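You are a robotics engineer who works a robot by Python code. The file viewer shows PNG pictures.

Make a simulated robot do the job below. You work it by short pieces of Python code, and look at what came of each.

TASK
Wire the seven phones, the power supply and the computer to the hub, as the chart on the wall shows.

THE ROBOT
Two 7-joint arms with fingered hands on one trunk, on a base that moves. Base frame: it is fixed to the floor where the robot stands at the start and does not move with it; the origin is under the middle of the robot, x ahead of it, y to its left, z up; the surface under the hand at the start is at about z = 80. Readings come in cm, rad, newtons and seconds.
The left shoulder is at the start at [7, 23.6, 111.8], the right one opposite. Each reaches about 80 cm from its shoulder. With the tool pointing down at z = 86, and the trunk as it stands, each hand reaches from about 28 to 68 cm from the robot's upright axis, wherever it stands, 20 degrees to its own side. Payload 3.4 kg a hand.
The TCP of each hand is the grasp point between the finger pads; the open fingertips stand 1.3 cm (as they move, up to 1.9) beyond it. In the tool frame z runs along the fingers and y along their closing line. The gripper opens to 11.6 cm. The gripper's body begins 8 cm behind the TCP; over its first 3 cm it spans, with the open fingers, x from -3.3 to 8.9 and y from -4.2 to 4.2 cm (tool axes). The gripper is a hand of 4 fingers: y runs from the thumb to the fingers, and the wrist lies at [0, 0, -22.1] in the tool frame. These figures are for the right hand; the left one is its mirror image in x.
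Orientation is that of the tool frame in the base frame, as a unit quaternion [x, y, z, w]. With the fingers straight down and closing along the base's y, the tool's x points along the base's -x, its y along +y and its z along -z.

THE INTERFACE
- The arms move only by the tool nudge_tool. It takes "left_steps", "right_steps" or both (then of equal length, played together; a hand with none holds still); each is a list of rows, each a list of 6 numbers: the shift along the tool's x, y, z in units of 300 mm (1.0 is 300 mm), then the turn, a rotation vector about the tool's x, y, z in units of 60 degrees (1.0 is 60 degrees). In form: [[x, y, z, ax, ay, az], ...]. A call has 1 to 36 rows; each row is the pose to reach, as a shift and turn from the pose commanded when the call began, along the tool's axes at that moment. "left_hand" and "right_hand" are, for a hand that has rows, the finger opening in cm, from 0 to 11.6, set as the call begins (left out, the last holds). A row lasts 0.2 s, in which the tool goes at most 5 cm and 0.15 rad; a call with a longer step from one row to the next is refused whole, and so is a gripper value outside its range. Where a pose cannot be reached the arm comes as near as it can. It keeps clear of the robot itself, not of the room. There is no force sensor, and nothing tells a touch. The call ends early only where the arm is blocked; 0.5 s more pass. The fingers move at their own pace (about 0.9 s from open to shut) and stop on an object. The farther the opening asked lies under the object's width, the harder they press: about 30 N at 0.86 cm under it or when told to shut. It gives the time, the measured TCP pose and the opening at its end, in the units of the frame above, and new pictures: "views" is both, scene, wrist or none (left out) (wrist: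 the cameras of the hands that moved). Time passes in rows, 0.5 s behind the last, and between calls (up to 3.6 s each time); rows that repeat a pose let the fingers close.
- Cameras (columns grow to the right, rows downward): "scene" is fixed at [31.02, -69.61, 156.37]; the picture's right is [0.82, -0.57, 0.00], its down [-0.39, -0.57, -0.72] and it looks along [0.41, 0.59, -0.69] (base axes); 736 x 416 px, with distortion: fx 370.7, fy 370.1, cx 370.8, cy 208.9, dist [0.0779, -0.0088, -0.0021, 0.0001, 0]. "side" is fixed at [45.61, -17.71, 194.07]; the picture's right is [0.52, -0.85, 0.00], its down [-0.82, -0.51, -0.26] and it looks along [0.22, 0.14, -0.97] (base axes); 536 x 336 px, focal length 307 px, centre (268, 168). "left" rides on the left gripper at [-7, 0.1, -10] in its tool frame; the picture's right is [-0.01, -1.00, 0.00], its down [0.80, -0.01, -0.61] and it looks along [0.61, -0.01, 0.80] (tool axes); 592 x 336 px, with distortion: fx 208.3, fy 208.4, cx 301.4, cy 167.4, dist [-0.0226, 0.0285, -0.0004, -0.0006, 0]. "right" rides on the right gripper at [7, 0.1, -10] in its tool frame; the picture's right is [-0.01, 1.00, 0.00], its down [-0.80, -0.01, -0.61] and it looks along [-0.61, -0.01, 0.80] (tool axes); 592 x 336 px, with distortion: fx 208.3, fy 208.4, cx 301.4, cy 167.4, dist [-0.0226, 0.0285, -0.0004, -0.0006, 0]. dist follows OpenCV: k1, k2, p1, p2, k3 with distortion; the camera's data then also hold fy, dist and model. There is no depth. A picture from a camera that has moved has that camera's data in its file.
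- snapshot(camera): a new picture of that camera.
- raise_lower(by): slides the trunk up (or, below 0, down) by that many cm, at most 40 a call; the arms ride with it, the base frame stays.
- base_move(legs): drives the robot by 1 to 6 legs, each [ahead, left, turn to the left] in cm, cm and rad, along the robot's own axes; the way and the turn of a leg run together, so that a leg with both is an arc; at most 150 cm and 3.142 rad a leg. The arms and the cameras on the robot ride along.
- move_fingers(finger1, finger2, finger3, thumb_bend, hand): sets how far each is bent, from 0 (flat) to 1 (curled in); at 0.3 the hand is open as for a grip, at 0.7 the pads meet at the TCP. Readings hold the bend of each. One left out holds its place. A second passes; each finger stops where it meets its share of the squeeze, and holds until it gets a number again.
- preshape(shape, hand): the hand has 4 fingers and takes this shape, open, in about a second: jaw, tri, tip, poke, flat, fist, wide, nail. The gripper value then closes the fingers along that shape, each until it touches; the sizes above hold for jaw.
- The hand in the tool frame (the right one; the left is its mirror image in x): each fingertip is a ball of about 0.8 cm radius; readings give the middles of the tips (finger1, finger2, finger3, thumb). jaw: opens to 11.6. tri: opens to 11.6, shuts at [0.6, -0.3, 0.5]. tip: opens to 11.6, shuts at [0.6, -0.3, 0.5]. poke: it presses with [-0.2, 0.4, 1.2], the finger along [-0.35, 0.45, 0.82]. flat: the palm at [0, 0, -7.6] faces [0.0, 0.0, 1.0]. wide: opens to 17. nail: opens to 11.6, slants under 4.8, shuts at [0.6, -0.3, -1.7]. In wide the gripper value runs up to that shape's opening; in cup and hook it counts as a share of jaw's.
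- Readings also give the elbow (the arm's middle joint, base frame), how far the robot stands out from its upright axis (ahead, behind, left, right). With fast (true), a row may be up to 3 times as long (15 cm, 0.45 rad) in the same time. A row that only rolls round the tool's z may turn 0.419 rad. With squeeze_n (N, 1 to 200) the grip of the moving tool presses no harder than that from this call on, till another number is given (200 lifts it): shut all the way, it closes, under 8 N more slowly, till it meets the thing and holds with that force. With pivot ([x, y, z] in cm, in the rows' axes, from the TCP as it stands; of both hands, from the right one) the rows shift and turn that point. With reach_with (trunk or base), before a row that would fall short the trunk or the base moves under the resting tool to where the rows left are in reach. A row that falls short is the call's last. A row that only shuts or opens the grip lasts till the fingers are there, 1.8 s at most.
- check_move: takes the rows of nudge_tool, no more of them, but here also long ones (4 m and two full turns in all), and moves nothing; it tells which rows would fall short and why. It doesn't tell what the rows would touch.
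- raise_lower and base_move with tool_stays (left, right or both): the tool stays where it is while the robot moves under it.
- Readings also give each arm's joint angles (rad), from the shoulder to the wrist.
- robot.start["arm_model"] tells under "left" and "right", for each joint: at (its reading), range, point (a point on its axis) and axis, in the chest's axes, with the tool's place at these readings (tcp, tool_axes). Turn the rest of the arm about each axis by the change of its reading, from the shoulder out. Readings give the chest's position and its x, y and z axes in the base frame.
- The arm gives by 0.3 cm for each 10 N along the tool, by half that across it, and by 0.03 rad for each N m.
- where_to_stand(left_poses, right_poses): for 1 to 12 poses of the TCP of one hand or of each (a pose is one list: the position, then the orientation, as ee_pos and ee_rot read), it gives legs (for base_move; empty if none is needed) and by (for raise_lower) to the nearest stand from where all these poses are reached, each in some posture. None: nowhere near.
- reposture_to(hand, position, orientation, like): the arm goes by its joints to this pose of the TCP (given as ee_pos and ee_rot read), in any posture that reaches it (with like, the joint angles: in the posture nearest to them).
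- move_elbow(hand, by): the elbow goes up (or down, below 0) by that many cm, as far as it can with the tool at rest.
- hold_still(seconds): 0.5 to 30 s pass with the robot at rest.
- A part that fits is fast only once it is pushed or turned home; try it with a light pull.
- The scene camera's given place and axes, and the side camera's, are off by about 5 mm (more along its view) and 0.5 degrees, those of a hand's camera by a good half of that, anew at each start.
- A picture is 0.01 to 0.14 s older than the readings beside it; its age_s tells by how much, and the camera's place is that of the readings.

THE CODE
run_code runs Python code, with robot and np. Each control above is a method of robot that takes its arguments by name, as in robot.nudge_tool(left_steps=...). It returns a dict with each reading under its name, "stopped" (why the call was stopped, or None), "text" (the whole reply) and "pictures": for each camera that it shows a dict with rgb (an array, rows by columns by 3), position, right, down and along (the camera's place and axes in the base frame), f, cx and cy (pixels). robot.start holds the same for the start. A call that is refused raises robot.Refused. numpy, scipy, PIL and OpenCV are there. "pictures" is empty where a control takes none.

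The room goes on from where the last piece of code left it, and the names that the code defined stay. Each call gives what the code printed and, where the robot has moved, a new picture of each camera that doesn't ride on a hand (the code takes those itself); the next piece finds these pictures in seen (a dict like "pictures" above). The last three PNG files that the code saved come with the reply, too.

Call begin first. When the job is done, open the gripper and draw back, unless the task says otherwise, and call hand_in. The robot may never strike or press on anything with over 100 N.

Request:
begin()

```text
The code runs in /workdir/runs/start0.
t: 0.0
left_ee_pos: [43.98, 18.53, 115.03]
left_ee_rot: [0.0, 1.0, -0.001, -0.001]
left_gripper_width: 11.6
left_shape: jaw
left_bend: [0.3, 0.3, 0.3, 0.3]
left_fingertips: [[-1.9, 6.58, 0.4], [1.88, 6.57, 0.5], [1.84, -6.59, 0.47], [-1.86, -6.61, 0.44]]
left_joint angles: [2.087, 0.719, -1.452, 1.571, 1.993, -2.011, 2.545]
left_elbow: [26.22, 39.57, 123.23]
right_ee_pos: [36.77, -18.23, 117.85]
right_ee_rot: [0.001, 1.0, 0.001, 0.0]
right_gripper_width: 11.6
right_shape: jaw
right_bend: [0.3, 0.3, 0.3, 0.3]
right_fingertips: [[1.96, 6.64, 0.47], [-1.89, 6.64, 0.46], [-1.84, -6.56, 0.58], [1.91, -6.54, 0.5]]
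right_joint angles: [-0.162, 2.557, 0.74, 1.763, -0.538, 1.656, 2.292]
right_elbow: [13.15, -36.97, 134.78]
trunk travel left (down, up): [-62.5, 31.5]
robot x, y, heading: [-0.05, 0.32, -0.001]
stands out: [53.5, 26.3, 46.3, 44.7]
chest position: [0.21, 0.0, 111.78]
chest axes: [[1.0, 0.0, -0.0023], [0.0, 1.0, -0.0001], [0.0023, 0.0001, 1.0]]
at 0 s; pictures: scene, side
```

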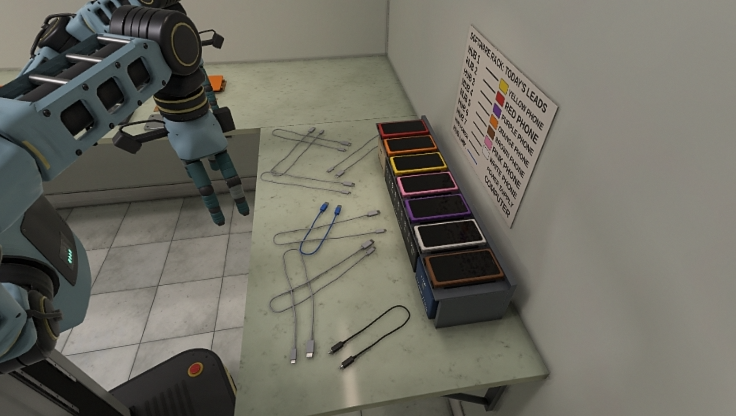

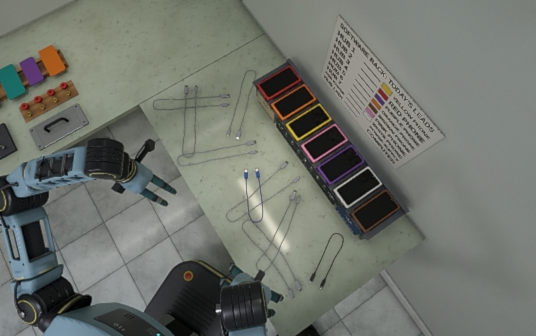

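```python
import numpy as np, cv2, json
from PIL import Image
print(robot.start.keys())
for k,v in robot.start.items():
    if k not in('pictures','text'): print(k,v)
P={}
for c in ['scene','side','left','right']:
    r=robot.snapshot(camera=c)
    P[c]=r['pictures'][c]
    print(c,{k:v for k,v in P[c].items() if k!='rgb'})
def up(a,s=2): return cv2.resize(a,None,fx=s,fy=s,interpolation=cv2.INTER_CUBIC)
Image.fromarray(up(P['scene']['rgb'][0:416,230:600],3.5)).save('a.png')
Image.fromarray(up(P['left']['rgb'],2)).save('b.png')
Image.fromarray(up(P['right']['rgb'],2)).save('c.png')
```

```text
dict_keys(['stopped', 'text', 't', 'left_ee_pos', 'left_ee_rot', 'left_gripper_width', 'left_shape', 'left_bend', 'left_fingertips', 'left_joint angles', 'left_elbow', 'right_ee_pos', 'right_ee_rot', 'right_gripper_width', 'right_shape', 'right_bend', 'right_fingertips', 'right_joint angles', 'right_elbow', 'trunk travel left (down, up)', 'robot x, y, heading', 'stands out', 'chest position', 'chest axes', 'pictures', 'arm_model'])
stopped None
t 0.0
left_ee_pos [43.98, 18.53, 115.03]
left_ee_rot [0.0, 1.0, -0.001, -0.001]
left_gripper_width 11.6
left_shape jaw
left_bend [0.3, 0.3, 0.3, 0.3]
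left_fingertips [[-1.9, 6.58, 0.4], [1.88, 6.57, 0.5], [1.84, -6.59, 0.47], [-1.86, -6.61, 0.44]]
left_joint angles [2.087, 0.719, -1.452, 1.571, 1.993, -2.011, 2.545]
left_elbow [26.22, 39.57, 123.23]
right_ee_pos [36.77, -18.23, 117.85]
right_ee_rot [0.001, 1.0, 0.001, 0.0]
right_gripper_width 11.6
right_shape jaw
right_bend [0.3, 0.3, 0.3, 0.3]
right_fingertips [[1.96, 6.64, 0.47], [-1.89, 6.64, 0.46], [-1.84, -6.56, 0.58], [1.91, -6.54, 0.5]]
right_joint angles [-0.162, 2.557, 0.74, 1.763, -0.538, 1.656, 2.292]
right_elbow [13.15, -36.97, 134.78]
trunk travel left (down, up) [-62.5, 31.5]
robot x, y, heading [-0.05, 0.32, -0.001]
stands out [53.5, 26.3, 46.3, 44.7]
chest position [0.21, 0.0, 111.78]
chest axes [[1.0, 0.0, -0.0023], [0.0, 1.0, -0.0001], [0.0023, 0.0001, 1.0]]
arm_model {'left': {'at': [2.08759, 0.71838, -1.45124, 1.57115, 1.99386, -2.01062, 2.54399], 'range': [[-1.15192, 2.96706], [-0.40143, 2.56563], [-2.56563, 2.56563], [0.03491, 2.51327], [-2.86234, 2.86234], [-2.00713, 2.00713], [-3.00197, 3.00197]], 'point': [[6.75, 16.91, 0.03], [6.75, 23.6, 0.03], [12.11, 29.0, 3.09], [26.08, 39.46, 11.47], [32.89, 34.09, 16.69], [43.38, 18.66, 25.52], [43.39, 18.65, 20.02]], 'axis': [[0.0, -1.0, -0.0001], [-0.4961, -0.0001, 0.8683], [-0.6537, -0.6582, -0.3735], [0.5607, -0.0897, -0.8231], [-0.5081, 0.7477, -0.4276], [-0.8264, -0.5631, -0.0027], [-0.0034, 0.0002, 1.0]], 'slides': [False, False, False, False, False, False, False], 'tcp': [43.45, 18.65, 3.37], 'tool_axes': [[-1.0, -0.0005, -0.0034], [-0.0005, 1.0, -0.0002], [0.0034, -0.0002, -1.0]]}, 'right': {'at': [-0.16249, 2.55761, 0.74054, 1.76191, -0.53843, 1.65562, 2.29109], 'range': [[-1.15192, 2.96706], [-0.40143, 2.56563], [-2.56563, 2.56563], [0.03491, 2.51327], [-2.86234, 2.86234], [-2.00713, 2.00713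], [-3.00197, 3.00197]], 'point': [[6.75, -16.93, 0.02], [6.75, -23.62, 0.02], [7.84, -28.14, 6.78], [12.65, -37.08, 23.26], [20.72, -31.94, 26.58], [36.16, -18.38, 28.4], [36.18, -18.37, 22.9]], 'axis': [[0.0, -1.0, -0.0001], [-0.9872, 0.0, 0.1596], [0.1331, -0.5513, 0.8236], [-0.6011, 0.6158, 0.5094], [0.7484, 0.6573, 0.0884], [-0.6598, 0.7514, -0.0016], [0.0038, 0.0013, -1.0]], 'slides': [False, False, False, False, False, False, False], 'tcp': [36.25, -18.35, 6.26], 'tool_axes': [[-1.0, -0.0002, -0.0038], [-0.0002, 1.0, 0.0013], [0.0038, 0.0013, -1.0]]}}
scene {'position': array([ 31.02, -69.61, 156.37]), 'right': array([ 0.8206, -0.5715,  0.    ]), 'down': array([-0.3942, -0.566 , -0.7241]), 'along': array([ 0.4138,  0.5942, -0.6897]), 'f': 370.7, 'cx': 370.8, 'cy': 208.9, 'fy': 370.1, 'dist': array([ 0.0779, -0.0088, -0.0021,  0.0001,  0.    ]), 'model': 'radial', 'age_s': 0.072}
side {'position': array([ 45.61, -17.71, 194.07]), 'right': array([ 0.5245, -0.8514,  0.    ]), 'down': array([-0.8216, -0.5062, -0.262 ]), 'along': array([ 0.2231,  0.1374, -0.9651]), 'f': 307.4, 'cx': 268.0, 'cy': 168.0, 'age_s': 0.062}
left {'position': array([ 50.93,  18.77, 124.94]), 'right': array([ 9.4e-03, -1.0e+00, -5.0e-04]), 'down': array([-0.7948, -0.0078,  0.6068]), 'along': array([-0.6068, -0.0053, -0.7949]), 'f': 208.3, 'cx': 301.4, 'cy': 167.4, 'fy': 208.4, 'dist': array([-0.0226,  0.0285, -0.0004, -0.0006,  0.    ]), 'model': 'radial', 'age_s': 0.038}
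right {'position': array([ 29.69, -18.18, 127.89]), 'right': array([9.4e-03, 1.0e+00, 7.0e-04]), 'down': array([ 0.795 , -0.008 ,  0.6066]), 'along': array([ 0.6066, -0.0051, -0.795 ]), 'f': 208.3, 'cx': 301.4, 'cy': 167.4, 'fy': 208.4, 'dist': array([-0.0226,  0.0285, -0.0004, -0.0006,  0.    ]), 'model': 'radial', 'age_s': 0.029}
at 0 s; pictures: a.png, b.png, c.png
```

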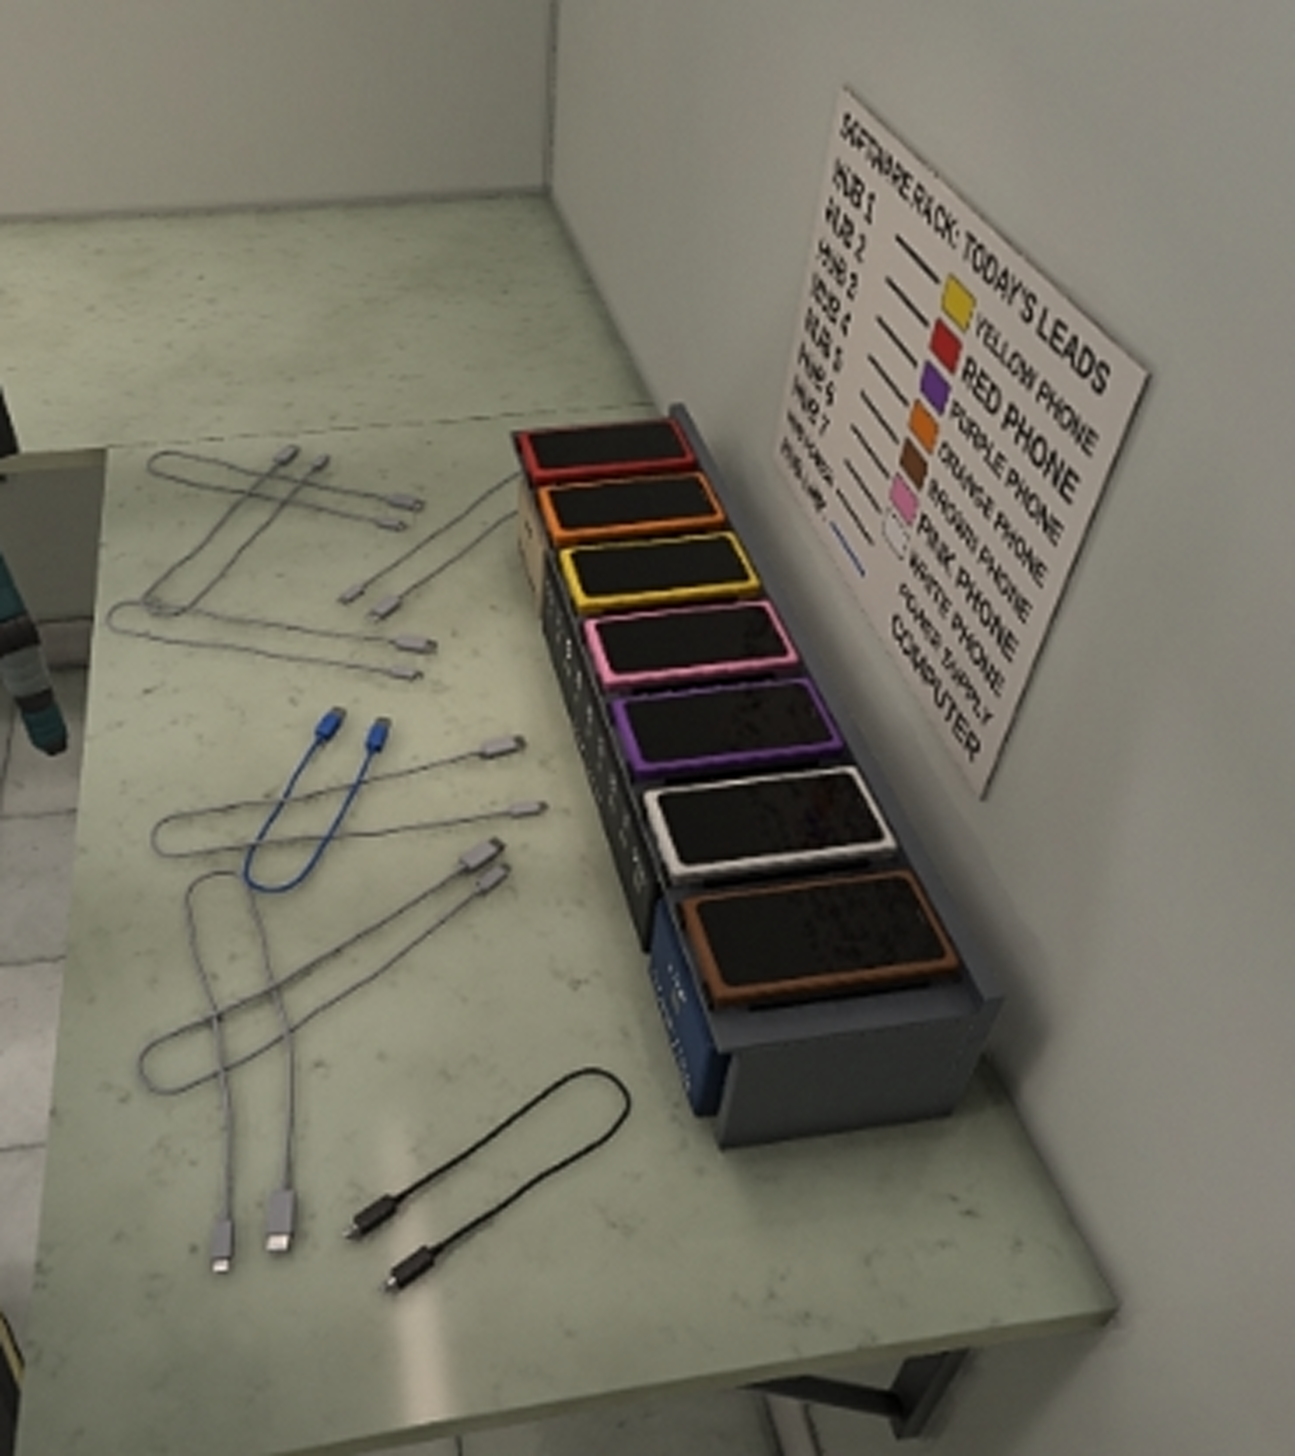

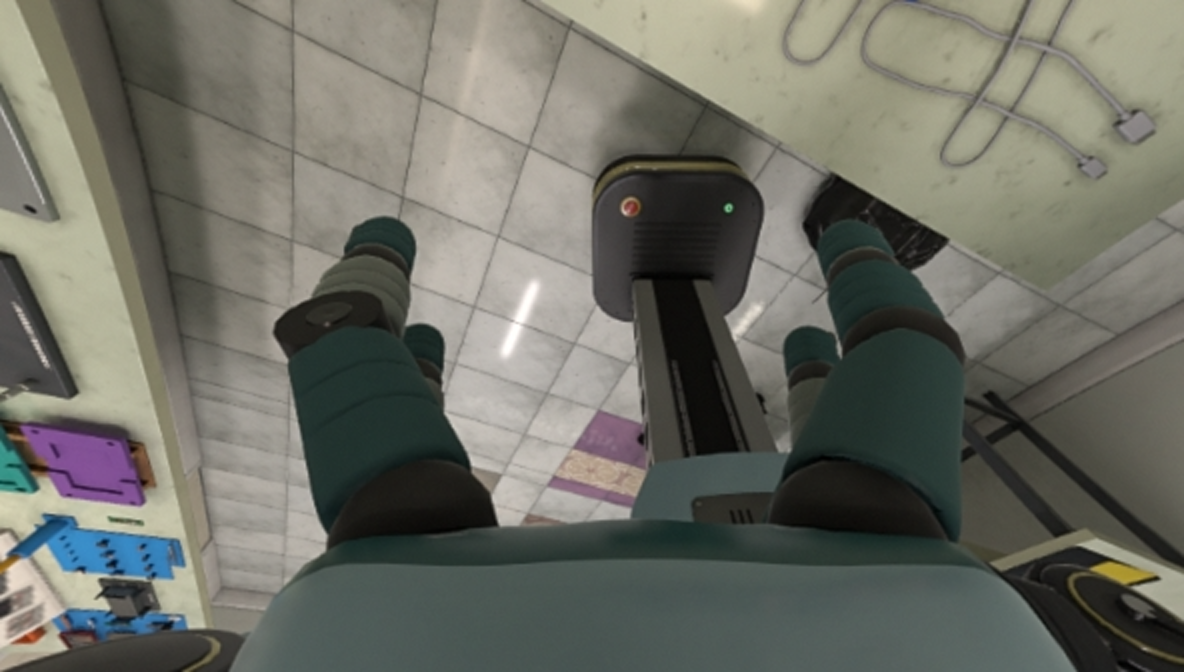

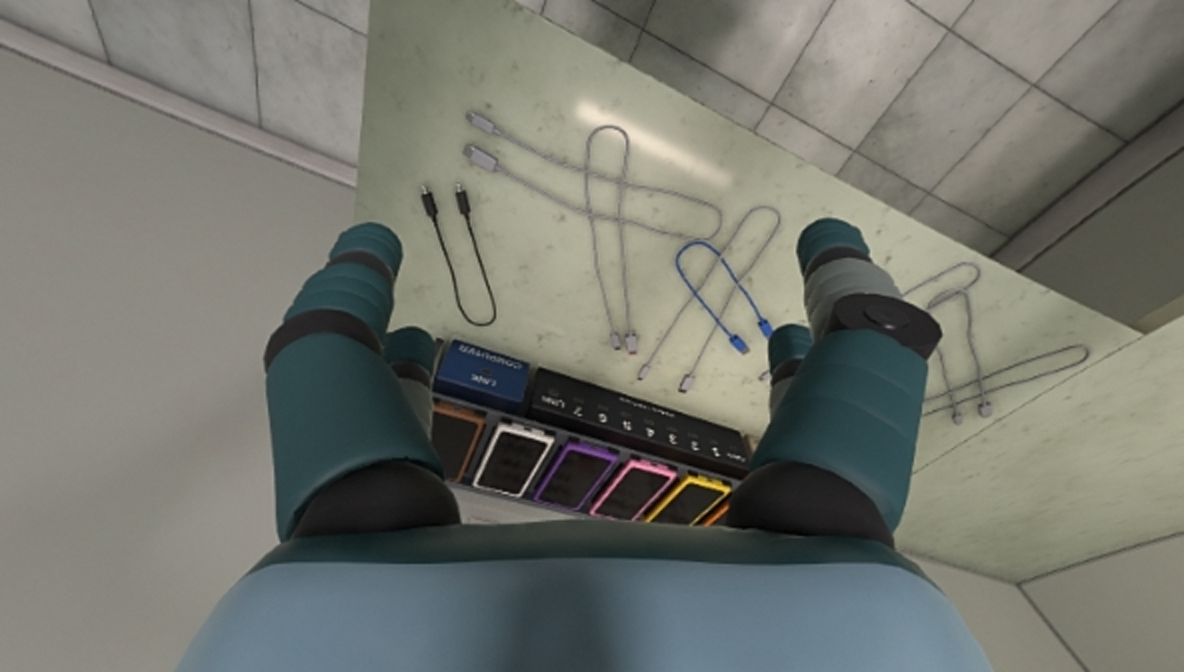

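```python
import time
from scipy.spatial.transform import Rotation as Rot
np.set_printoptions(precision=3,suppress=True,linewidth=160)
def Kd(p):
    K=np.array([[p['f'],0,p['cx']],[0,p.get('fy',p['f']),p['cy']],[0,0,1.]])
    d=np.array(p.get('dist',np.zeros(5)),float)
    return K,d
def camR(p): return np.array([p['right'],p['down'],p['along']],float)
def ray(p,uv):
    K,d=Kd(p)
    n=cv2.undistortPointsIter(np.array(uv,float).reshape(-1,1,2),K,d,None,None,(3,50,1e-9)).reshape(-1,2)
    v=np.c_[n,np.ones(len(n))]@camR(p)
    v/=np.linalg.norm(v,axis=1,keepdims=True)
    return v[0] if np.ndim(uv)==1 else v
def onz(p,uv,z):
    v=ray(p,uv);o=np.array(p['position'])
    return o+v*((z-o[2])/v[...,2])[...,None] if v.ndim>1 else o+v*(z-o[2])/v[2]
def proj(p,X):
    K,d=Kd(p);X=np.array(X,float)
    c=(X.reshape(-1,3)-p['position'])@camR(p).T
    uv=cv2.projectPoints(c.reshape(-1,1,3),np.zeros(3),np.zeros(3),K,d)[0].reshape(-1,2)
    return uv[0] if X.ndim==1 else uv
def tri(obs):
    A=np.zeros((3,3));b=np.zeros(3)
    for p,uv in obs:
        v=ray(p,uv);M=np.eye(3)-np.outer(v,v);A+=M;b+=M@p['position']
    X=np.linalg.solve(A,b)
    return X,[np.round(proj(p,X)-uv,1) for p,uv in obs]
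S=P['scene'];D=P['side']
def sc(u,v): return (230+(u+.5)/3.5-.5,(v+.5)/3.5-.5)
for n,uv in dict(corner_fr=sc(1115,1310),nearedgeA=sc(107,450),nearedgeB=sc(25,1400),wall=sc(670,405),wallcorner=sc(552,187),rackfr=sc(722,1147),rackbk=sc(950,1112),compfr=sc(697,1113),hubr=sc(645,950)).items():
    print(n,onz(S,uv,80))
print(tri([(S,sc(1115,1310)),(D,(425,239))]))
print(tri([(S,sc(107,450)),(D,(139,105))]))
Image.fromarray(up(P['side']['rgb'][0:336,120:470],4)).save('a.png')
```

```text
corner_fr [ 78.504 -63.346  80.   ]
nearedgeA [67.728 56.972 80.   ]
nearedgeB [ 25.679 -32.596  80.   ]
wall [124.669  29.462  80.   ]
wallcorner [151.237  87.925  80.   ]
rackfr [ 66.855 -43.457  80.   ]
rackbk [ 80.622 -49.867  80.   ]
compfr [ 67.137 -40.776  80.   ]
hubr [ 72.726 -28.841  80.   ]
(array([ 78.778, -63.516,  80.116]), [array([ 1.8, -0.3]), array([-0.9,  0.4])])
(array([67.4  , 57.1  , 79.983]), [array([-1. ,  0.1]), array([ 0.7, -0.5])])
at 0 s; pictures: a.png
```

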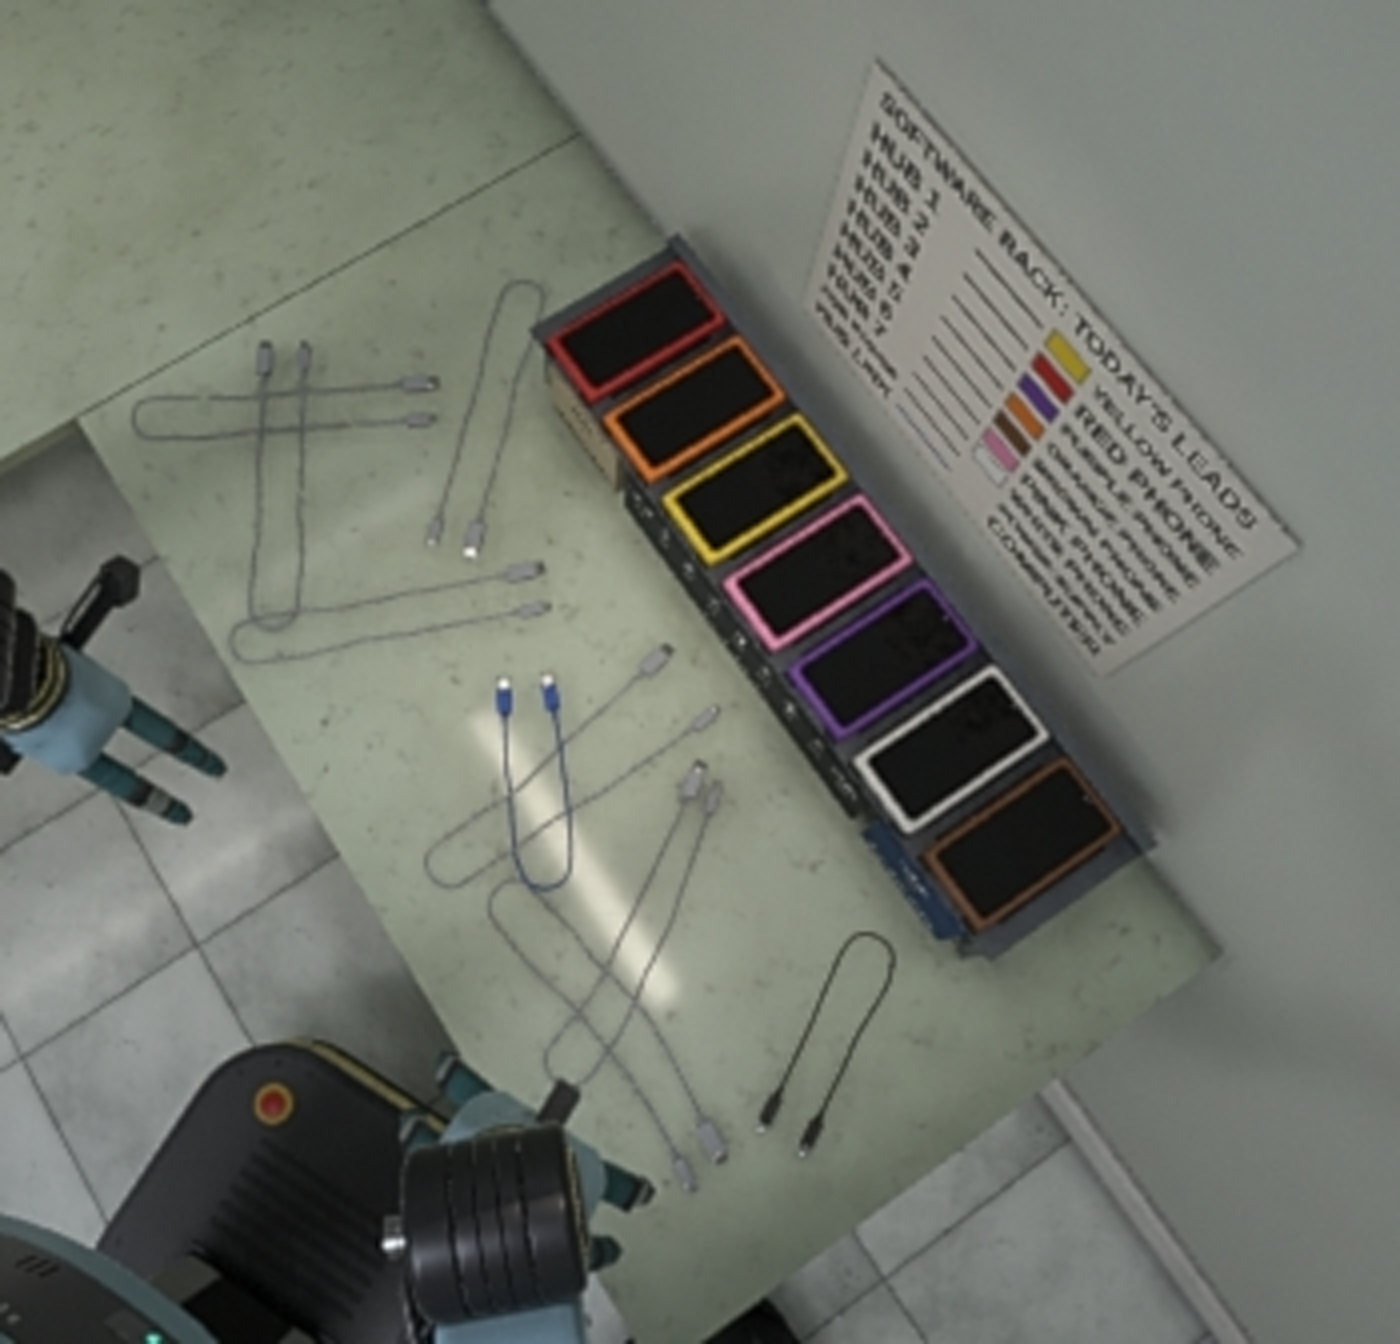

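```python
TH=np.radians(-25.1)
RT=Rot.from_euler('z',TH).as_matrix()   # table frame -> base frame
def T2B(x): return np.array(x,float)@RT.T
def B2T(x): return np.array(x,float)@RT
r=robot.base_move(legs=[[0,0,float(TH)],[8,27,0]])
print(r['text'])
last=r
```

```text
t: 3.7
left_ee_pos: [66.7, 18.99, 115.02]
left_ee_rot: [0.221, 0.975, 0.001, -0.002]
left_gripper_width: 11.6
left_shape: jaw
left_bend: [0.3, 0.3, 0.3, 0.3]
left_fingertips: [[-1.9, 6.58, 0.4], [1.88, 6.57, 0.5], [1.84, -6.59, 0.47], [-1.86, -6.61, 0.44]]
left_joint angles: [2.087, 0.719, -1.452, 1.571, 1.993, -2.011, 2.543]
left_elbow: [59.82, 45.13, 123.11]
right_ee_pos: [44.49, -11.29, 117.97]
right_ee_rot: [0.22, 0.975, 0.0, -0.001]
right_gripper_width: 11.6
right_shape: jaw
right_bend: [0.3, 0.3, 0.3, 0.3]
right_fingertips: [[1.96, 6.64, 0.47], [-1.89, 6.64, 0.46], [-1.84, -6.56, 0.58], [1.91, -6.54, 0.5]]
right_joint angles: [-0.164, 2.559, 0.74, 1.759, -0.538, 1.656, 2.29]
right_elbow: [14.48, -18.13, 135.12]
trunk travel left (down, up): [-62.5, 31.5]
robot x, y, heading: [18.77, 21.47, -0.436]
stands out: [53.6, 26.3, 46.4, 44.6]
chest position: [19.31, 20.99, 111.82]
chest axes: [[0.9034, -0.4288, -0.0025], [0.4288, 0.9034, -0.0008], [0.0026, -0.0004, 1.0]]
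at 4 s; pictures: scene, side
```

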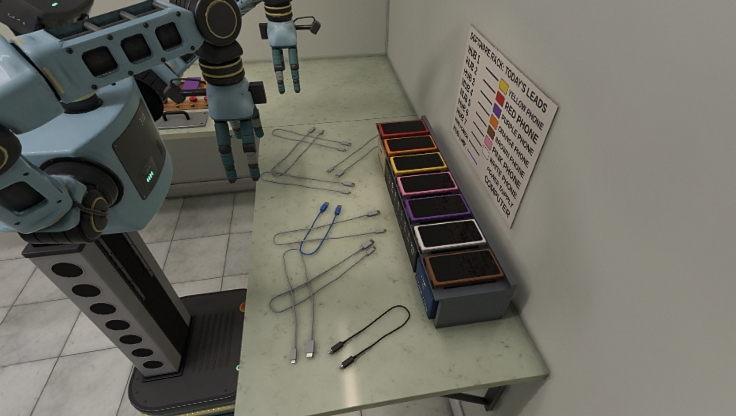

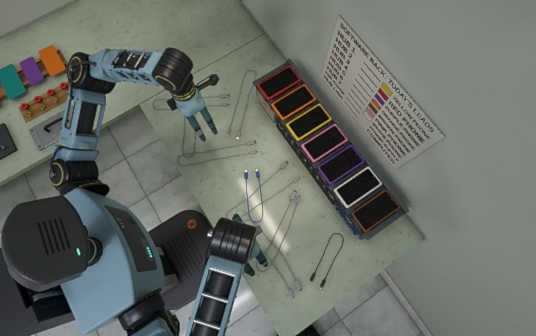

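```python
AM=robot.start['arm_model']
def upd(r):
    global last
    last=r
    if r.get('stopped'): print('STOPPED:',r['stopped'])
    return r
def pose(h,r=None):
    r=r or last
    return B2T(r[h+'_ee_pos']), RT.T@Rot.from_quat(r[h+'_ee_rot']).as_matrix()
def toT(p):
    q=dict(p)
    for k in('position','right','down','along'): q[k]=B2T(p[k])
    return q
def snap(c):
    r=robot.snapshot(camera=c)
    if 'left_ee_pos' in r: upd(r)
    q=toT(r['pictures'][c])
    if c in('left','right'): q['tool']=pose(c)
    return q
R0=np.diag([-1.,1,-1])
def Rz(d): return Rot.from_euler('z',d,degrees=True).as_matrix()
def Ry(d): return Rot.from_euler('y',d,degrees=True).as_matrix()
def Rx(d): return Rot.from_euler('x',d,degrees=True).as_matrix()
def ori(yaw=0,tilt=0,spin=0): return Rz(yaw)@Ry(-tilt)@R0@Rz(spin)
def save(a,n,s=1):
    if isinstance(a,dict): a=a['rgb']
    Image.fromarray(up(a,s) if s!=1 else a).save(n)
def row(p0,Ra,p,R):
    return list(map(float,np.r_[Ra.T@(p-p0)/30., Rot.from_matrix(Ra.T@R).as_rotvec()/np.radians(60)]))
ims=[]
for shp in ['tip','nail']:
    r=upd(robot.preshape(shape=shp,hand='right'))
    print(shp,r['right_gripper_width'],r['right_fingertips'],r['right_bend'])
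    for w in [4.5,2.6,1.5,0.0]:
        r=upd(robot.nudge_tool(right_steps=[[0]*6]*4,right_hand=w,squeeze_n=10))
        print(shp,w,r['right_gripper_width'],r['right_fingertips'],r['right_bend'])
        if w in(2.6,0.0):
            a=snap('right')['rgb'][40:300,170:430]; b=snap('scene')['rgb'][90:220,170:300]
            ims.append(np.vstack([up(a,1.5),up(b,3)]))
save(np.hstack(ims),'a.png')
print(r['text'])
```

```text
tip 11.6 [[1.96, 6.64, 0.47], [-1.89, 6.64, 0.46], [-1.84, -6.56, 0.58], [1.91, -6.54, 0.5]] [0.3, 0.3, 0.3, 0.3]
tip 4.5 4.54 [[1.92, 2.98, 0.5], [-1.85, 3.01, 0.49], [-1.92, -2.95, 0.54], [1.91, -3.17, 0.43]] [0.55, 0.55, 0.55, 0.54]
tip 2.6 2.6 [[1.81, 2.12, 0.38], [-1.91, 2.08, 0.43], [-1.91, -2.15, 0.35], [1.9, -2.07, 0.54]] [0.61, 0.61, 0.61, 0.61]
tip 1.5 1.4 [[1.88, 1.47, 0.54], [-1.87, 1.5, 0.46], [-1.92, -1.51, 0.55], [1.83, -1.56, 0.53]] [0.65, 0.65, 0.65, 0.65]
tip 0.0 0.0 [[1.91, 0.66, 0.42], [-1.87, 0.47, 0.35], [-1.9, -0.46, 0.37], [2.0, -0.55, 0.37]] [0.71, 0.71, 0.71, 0.7]
nail 11.39 [[1.89, 6.12, 0.61], [-1.89, 5.79, 0.64], [-1.87, -5.85, 0.72], [1.81, -6.04, 0.65]] [0.33, 0.35, 0.35, 0.31]
nail 4.5 4.62 [[1.86, 2.73, -1.36], [-1.97, 2.79, -1.46], [-1.98, -2.8, -1.48], [1.92, -2.76, -1.47]] [0.59, 0.59, 0.59, 0.48]
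nail 2.6 2.58 [[1.83, 2.16, -1.71], [-1.97, 2.02, -1.82], [-1.91, -2.04, -1.79], [1.89, -2.08, -1.71]] [0.65, 0.66, 0.66, 0.48]
nail 1.5 1.55 [[1.91, 1.61, -1.76], [-1.91, 1.63, -1.86], [-1.87, -1.7, -1.78], [1.9, -1.62, -1.67]] [0.7, 0.7, 0.7, 0.48]
nail 0.0 0.01 [[1.83, 0.58, -1.76], [-1.83, 0.62, -1.74], [-1.87, -0.59, -1.75], [1.94, -0.5, -1.86]] [0.76, 0.77, 0.77, 0.56]
t: 20.1
left_ee_pos: [66.53, 18.95, 114.98]
left_ee_rot: [0.221, 0.975, 0.001, -0.001]
left_gripper_width: 11.6
left_shape: jaw
left_bend: [0.3, 0.3, 0.3, 0.3]
left_fingertips: [[-1.9, 6.58, 0.4], [1.88, 6.57, 0.5], [1.84, -6.59, 0.47], [-1.86, -6.61, 0.44]]
left_joint angles: [2.087, 0.717, -1.452, 1.571, 1.995, -2.011, 2.543]
left_elbow: [59.82, 45.13, 123.11]
right_ee_pos: [44.16, -11.36, 117.99]
right_ee_rot: [0.22, 0.975, 0.001, -0.001]
right_gripper_width: 0.01
right_shape: nail
right_bend: [0.76, 0.77, 0.77, 0.56]
right_fingertips: [[1.83, 0.58, -1.76], [-1.83, 0.62, -1.74], [-1.87, -0.59, -1.75], [1.94, -0.5, -1.86]]
right_joint angles: [-0.159, 2.555, 0.74, 1.765, -0.538, 1.656, 2.292]
right_elbow: [14.49, -18.09, 135.02]
right joints allow a turn about the tool's z of: [0.698, -5.585]
trunk travel left (down, up): [-62.5, 31.5]
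robot x, y, heading: [18.77, 21.47, -0.436]
stands out: [53.6, 26.3, 46.3, 44.8]
chest position: [19.16, 20.87, 111.86]
chest axes: [[0.9034, -0.4289, -0.0023], [0.4289, 0.9034, -0.0001], [0.0021, -0.0009, 1.0]]
at 20 s; pictures: scene, side, a.png
```

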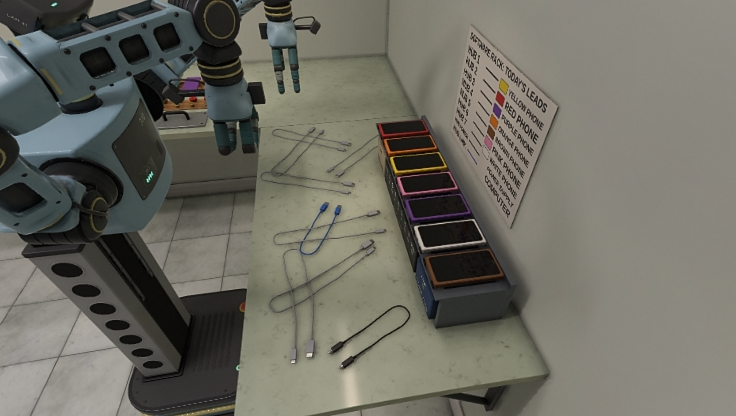

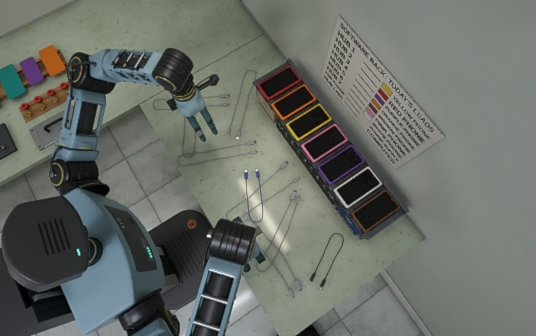

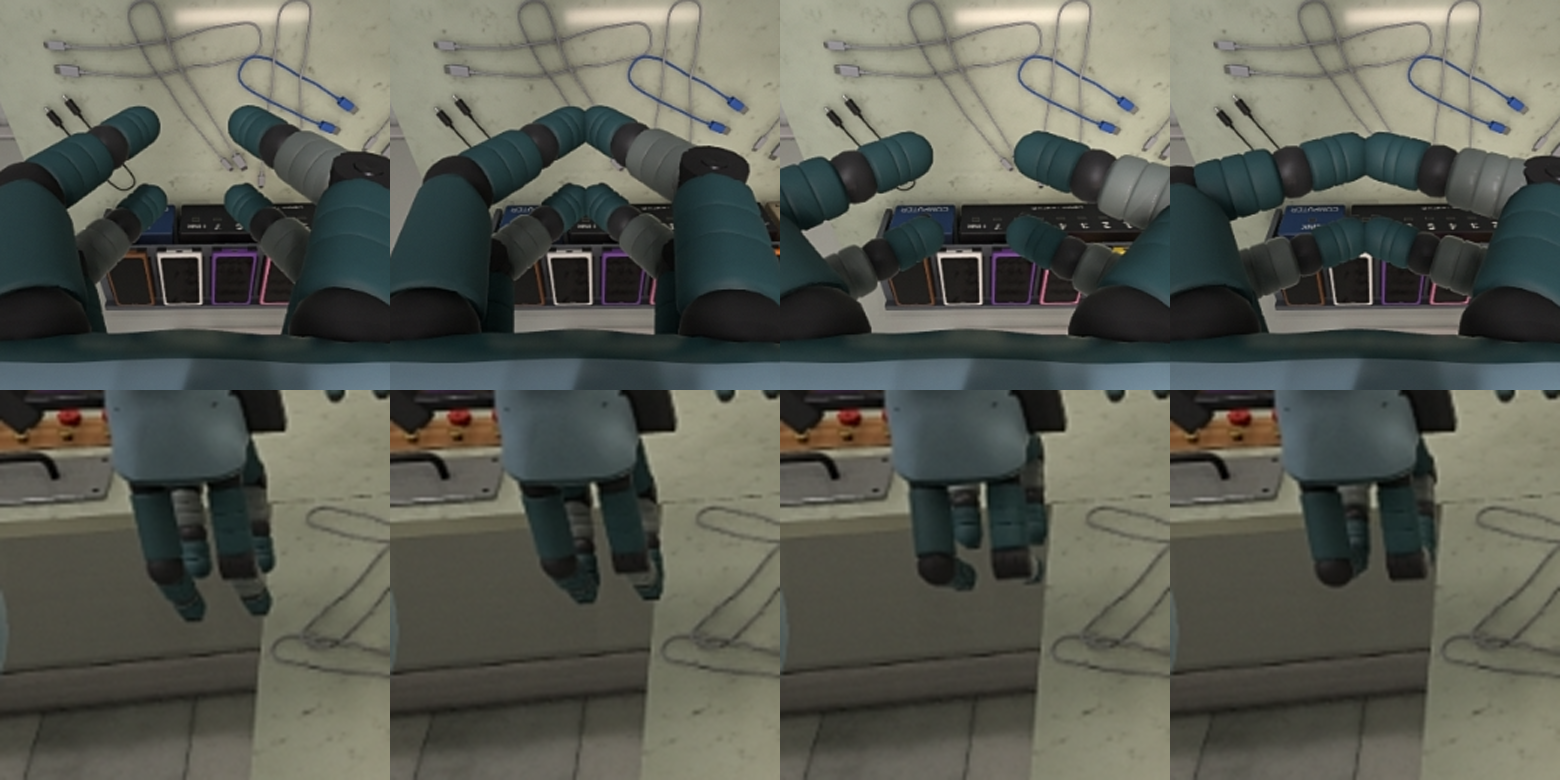

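```python
from scipy.optimize import least_squares
def chest(r=None):
    r=r or last
    return B2T(r['chest position']), RT.T@np.array(r['chest axes']).T
def fk_c(h,q):
    m=AM[h];R=np.eye(3);t=np.zeros(3);pts=[]
    for i in range(7):
        a=np.array(m['axis'][i]);a=a/np.linalg.norm(a);c=np.array(m['point'][i])
        pts.append(R@c+t)
        Ri=Rot.from_rotvec(a*(q[i]-m['at'][i])).as_matrix()
        t=R@(c-Ri@c)+t;R=R@Ri
    return R@np.array(m['tcp'])+t, R@np.array(m['tool_axes']).T, np.array(pts)
def fk(h,q,ch=None):
    c,Rc=ch or chest();p,R,pts=fk_c(h,q)
    return c+Rc@p,Rc@R,c+pts@Rc.T
for h in('left','right'):
    p,R,pts=fk(h,last[h+'_joint angles']);print(p,pose(h)[0],Rot.from_matrix(R.T@pose(h)[1]).as_rotvec(),pts[3],B2T(last[h+'_elbow']))
def mkrows(h,way,vs=3.0,vr=0.12,start=None):
    p0,Ra=start or pose(h);rows=[];pc,Rc=p0,Ra
    for p,R in way:
        p=np.array(p,float);rv=Rot.from_matrix(Rc.T@R).as_rotvec()
        n=max(1,int(np.ceil(max(np.linalg.norm(p-pc)/vs,np.linalg.norm(rv)/vr))))
        for i in range(1,n+1):
            rows.append((pc+(p-pc)*i/n,Rc@Rot.from_rotvec(rv*i/n).as_matrix()))
        pc,Rc=p,R
    return rows
def chk(h,way):
    p0,Ra=pose(h)
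    r=robot.check_move(**{h+'_steps':[row(p0,Ra,np.array(p,float),R) for p,R in way]})
    return r['text']
print(chk('right',[([58,10,98],ori(0,35))]))
print(chk('right',[([58,10,98],ori(0,35)),([62,27,92],ori(0,35)),([62,50,92],ori(0,35))]))
```

```text
[ 52.031  45.411 115.084] [ 52.209  45.383 114.98 ] [-0.001  0.001  0.001] [ 34.836  66.323 123.264] [ 35.027  66.244 123.11 ]
[ 44.578   8.456 118.066] [ 44.809   8.445 117.99 ] [0.    0.005 0.001] [ 20.923 -10.181 135.08 ] [ 20.795 -10.235 135.02 ]
every row is in reach
right fingertips at the last pose, as now bent (base frame): [[54.7, -13.9, 98.4], [57.6, -15.2, 100.6], [57.0, -16.3, 100.6], [54.3, -14.8, 98.4]]
right hand would fall short: row 2, 3 (row 2: joint 1, 7 at its end (1 is at the shoulder); short by 13.6 cm and 0.0 rad; no clear posture reaches the last pose from here; it does with the base 7.1 cm ahead and 7.1 to the left; it does with the tool turned by [0.192, -0.087, 0.157] rad about the base axes; with reach_with the robot looks for a place from which the rows are in reach)
right fingertips at the last pose, as now bent (base frame): [[75.3, 20.7, 92.4], [78.1, 19.4, 94.5], [77.6, 18.3, 94.5], [74.8, 19.7, 92.4]]
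at 20 s; pictures: scene, side
```

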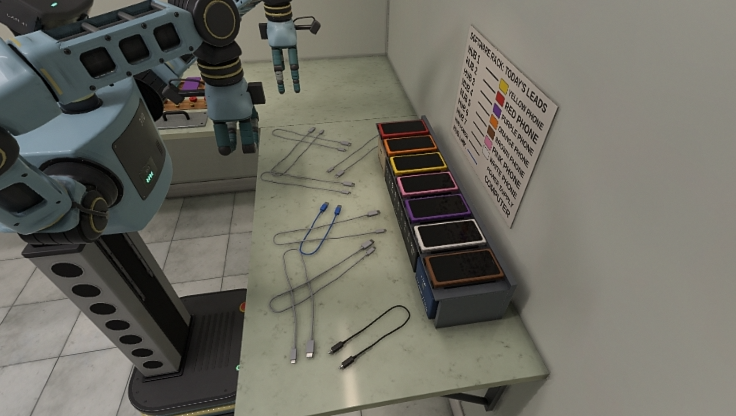

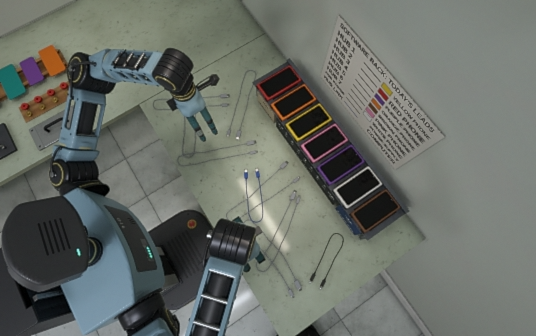

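```python
def lims(h): return np.array(AM[h]['range'])
def ik(h,p,R,q0,ch=None,w=0.0):
    ch=ch or chest();L=lims(h);mid=L.mean(1);half=(L[:,1]-L[:,0])/2
    def f(q):
        pp,RR,_=fk(h,q,ch)
        return np.r_[pp-p,20*Rot.from_matrix(RR.T@R).as_rotvec(),w*((q-mid)/half)**3,1e-3*(q-q0)]
    s=least_squares(f,np.clip(q0,L[:,0]+1e-3,L[:,1]-1e-3),bounds=(L[:,0],L[:,1]),max_nfev=60)
    return s.x,np.linalg.norm(s.fun[:6]),np.min(np.minimum(s.x-L[:,0],L[:,1]-s.x))
def ikall(h,p,R,ch=None,n=20,seed=0):
    rng=np.random.default_rng(seed);L=lims(h);out=[]
    for i in range(n):
        q,e,m=ik(h,np.array(p,float),R,rng.uniform(L[:,0],L[:,1]),ch,0.1)
        if e<0.05 and not any(np.abs(q-o[0]).max()<0.3 for o in out): out.append((q,m,fk(h,q,ch)[2][3]))
    return sorted(out,key=lambda o:-o[1])
print(chest())
ch=(np.array([20,27,118.]),np.eye(3))
t0=time.time()
for h,p,R in [('right',[72,20,84],ori()),('right',[55,20,82],ori(90)),('right',[55,20,82],ori(-90)),('right',[55,20,82],ori(180)),('right',[62,20,92],ori(0,35)),('left',[72,34,84],ori(0,0,180))]:
    print(h,p)
    for q,m,e in ikall(h,p,R,ch,12): print('   ',q,round(m,2),e)
print(time.time()-t0)
```

```text
(array([  8.498,  27.027, 111.86 ]), array([[ 1.   ,  0.005,  0.002],
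       [-0.005,  1.   ,  0.   ],
       [-0.002, -0.   ,  1.   ]]))
right [72, 20, 84]
    [ 1.391  0.333 -1.689  1.286 -1.686  1.356  2.546] 0.46 [ 53.038  -2.876 112.94 ]
    [ 1.701  0.219 -2.176  1.286 -1.251  1.067  2.514] 0.39 [ 53.932  -0.268 119.99 ]
    [ 1.039  0.282 -1.155  1.286  1.013 -1.646 -0.697] 0.36 [ 50.628  -1.72  105.377]
right [55, 20, 82]
    [ 1.517  0.525 -1.976  2.022 -1.811  1.206  1.55 ] 0.49 [ 51.638  -8.053 115.59 ]
    [ 0.949  0.585 -1.408  2.022  1.028 -1.616 -1.761] 0.39 [ 46.847  -9.373 104.254]
right [55, 20, 82]
    [ 1.372  0.567 -1.831  2.021 -1.888  1.321 -1.626] 0.49 [ 50.68   -8.983 112.496]
    [ 1.677  0.45  -2.137  2.021  1.424 -1.063  1.582] 0.43 [ 52.442  -6.337 119.253]
    [ 0.888  0.575 -1.347  2.021  0.992 -1.656  1.356] 0.35 [ 46.166  -9.144 103.113]
right [55, 20, 82]
    [ 1.327  0.577 -1.786  2.021 -1.912  1.355 -0.067] 0.49 [ 50.337  -9.191 111.565]
    [ 1.794  0.373 -2.254  2.021 -1.637  0.943  0.026] 0.31 [ 52.768  -4.512 122.119]
    [ 0.555  0.454 -1.013  2.021 -2.398  1.875 -0.404] 0.13 [41.595 -6.442 97.063]
right [62, 20, 92]
    [ 1.827  0.498 -2.078  2.293 -2.272  1.319 -2.742] 0.22 [ 51.488  -7.493 123.103]
    [ 0.13   0.079 -0.686  2.293 -0.25  -1.859 -0.99 ] 0.15 [32.562  3.021 91.147]
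    [ 0.909  0.595 -1.291  2.293 -2.686  1.77   2.982] 0.02 [ 46.34   -9.666 103.806]
left [72, 34, 84]
    [ 1.391  0.334 -1.689  1.286 -1.685  1.355  2.546] 0.46 [ 53.036  56.874 112.961]
    [ 1.702  0.219 -2.178  1.286 -1.249  1.066  2.513] 0.39 [ 53.93   54.244 120.038]
    [ 0.991  0.26  -1.078  1.286  0.944 -1.684 -0.724] 0.32 [ 50.172  55.212 104.386]
17.132014751434326
at 20 s; pictures: none, as the robot has not moved
```

```python
def quatB(R): return list(map(float,Rot.from_matrix(RT@R).as_quat()))
def repost(h,p,R,like=None):
    kw={} if like is None else dict(like=list(map(float,like)))
    return upd(robot.reposture_to(hand=h,position=list(map(float,T2B(p))),orientation=quatB(R),**kw))
def st():
    for h in('left','right'):
        p,R=pose(h);print(h,p,'rpy',Rot.from_matrix(R@R0.T).as_euler('xyz',degrees=True),'q',last[h+'_joint angles'],'w',last[h+'_gripper_width'])
    print('chest',chest()[0],'t',last['t'])
upd(robot.preshape(shape='jaw',hand='right'))
upd(robot.raise_lower(by=7))
qn=np.array([1.5,0.6,-1.8,1.9,1.4,-1.3,-0.3])
for h,p,R in [('right',[48,5,108],ori(0,15)),('left',[48,49,108],ori(0,15,180))]:
    q,e,m=ik(h,np.array(p,float),R,qn);print(q,e,m)
    try: repost(h,p,R,q)
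    except robot.Refused as ex: print(ex)
st()
```

```text
[ 1.827  1.171 -1.449  2.29   1.647 -1.659 -0.454] 1.488130619207563e-06 0.22348945366364026
[ 1.857  1.199 -1.492  2.308  1.645 -1.641 -0.454] 3.846893226824004e-06 0.2056321242913648
left [ 47.917  49.004 107.98 ] rpy [  -0.009   14.947 -179.833] q [1.81, 1.197, -1.436, 2.313, 1.637, -1.66, -0.445] w 11.6
right [ 47.933   5.006 107.98 ] rpy [  0.094 -15.177  -0.096] q [1.74, 1.183, -1.365, 2.307, 1.621, -1.677, -0.452] w 11.55
chest [  8.502  27.018 119.26 ] t 29.5
at 29 s; pictures: scene, side
```

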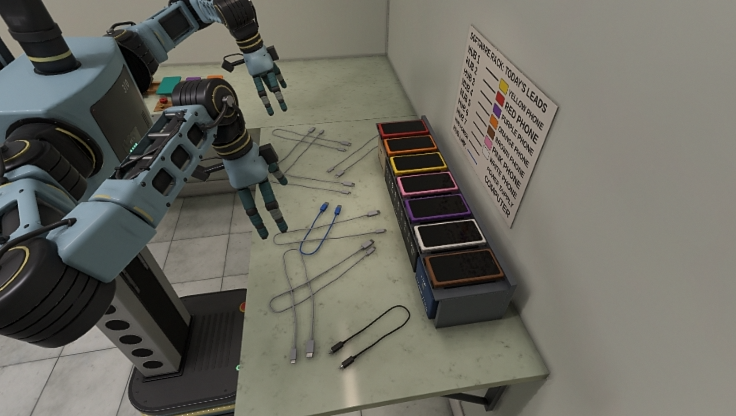

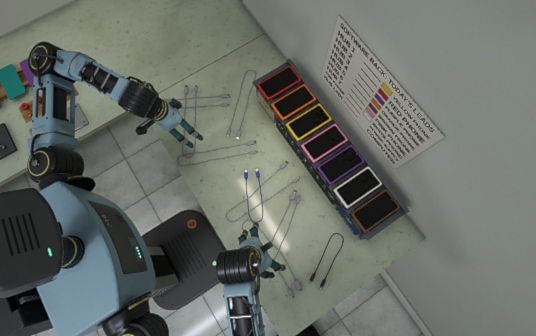

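```python
CMD={}
def cmdpose(h): return CMD.get(h) or pose(h)
def go(h,way,vs=3.0,vr=0.12,grip=None,sq=None,hold=0,views=None,rel=False,**kw):
    """way: list of (p,R) in table frame. rel=True: rows are taken from the tracked commanded pose, else from the measured one"""
    if isinstance(way,tuple): way=[way]
    s=cmdpose(h) if rel else pose(h)
    rows=mkrows(h,way,vs,vr,s); rows+= [rows[-1]]*hold
    while rows:
        part,rows=rows[:36],rows[36:]
        a={h+'_steps':[row(s[0],s[1],p,R) for p,R in part]}
        if grip is not None: a[h+'_hand']=float(grip)
        if sq is not None: a['squeeze_n']=float(sq)
        r=upd(robot.nudge_tool(**a,**kw)); s=part[-1]; CMD[h]=s
        pm,Rm=pose(h);e=np.linalg.norm(pm-s[0]);er=np.linalg.norm(Rot.from_matrix(Rm.T@s[1]).as_rotvec())
        if r.get('stopped') or e>1.0 or er>0.06:
            print('!! off by',round(e,2),round(er,3));print(r['text'][-700:]);CMD.pop(h,None);return False
    return True
upd(robot.base_move(legs=[[10,0,0]]))
st()
go('right',([62,8,94],ori(0,28)))
A1=snap('right');save(A1['rgb'][::-1,::-1].copy(),'a.png',2.5)
go('left',([62,46,100],ori(0,45,180)))
A2=snap('left');save(A2['rgb'][::-1,::-1].copy(),'b.png',2.5)
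st()
```

```text
left [ 57.928  48.945 108.11 ] rpy [   0.081   15.082 -179.822] q [1.81, 1.199, -1.435, 2.314, 1.639, -1.66, -0.447] w 11.6
right [ 57.657   4.945 108.04 ] rpy [  0.068 -15.066  -0.092] q [1.74, 1.182, -1.363, 2.307, 1.625, -1.681, -0.45] w 11.55
chest [ 18.387  26.944 119.24 ] t 31.4
!! off by 3.8 0.217
m and 0.105 rad)
right_ee_pos: [59.82, -19.24, 94.0]
right_ee_rot: [0.212, 0.947, -0.054, 0.235]
right_gripper_width: 11.55
right_shape: jaw
right_bend: [0.3, 0.3, 0.3, 0.25]
right_fingertips: [[1.96, 6.6, 0.44], [-1.86, 6.56, 0.51], [-1.85, -6.65, 0.54], [1.93, -6.6, 0.61]]
right_joint angles: [1.4, 1.094, -1.616, 2.349, 0.899, -1.356, -0.236]
right_elbow: [27.8, -34.65, 116.81]
left joints allow a turn about the tool's z of: [2.793, -3.316]
trunk travel left (down, up): [-69.9, 24.1]
robot x, y, heading: [27.83, 16.67, -0.447]
stands out: [47.2, 26.3, 54.3, 52.7]
chest position: [28.35, 16.6, 119.49]
chest axes: [[0.9029, -0.4298, -0.002], [0.4298, 0.9029, -0.0001], [0.0018, -0.0008, 1.0]]
left [ 60.537  47.053 103.35 ] rpy [ -0.142  32.573 179.91 ] q [1.646, 1.234, -1.536, 2.515, 1.119, -1.457, -0.262] w 11.6
right [62.333  7.952 94.   ] rpy [ -0.171 -27.907  -0.094] q [1.4, 1.094, -1.616, 2.349, 0.899, -1.356, -0.236] w 11.55
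chest [ 18.631  27.058 119.49 ] t 34.4
at 34 s; pictures: scene, side, a.png, b.png
```

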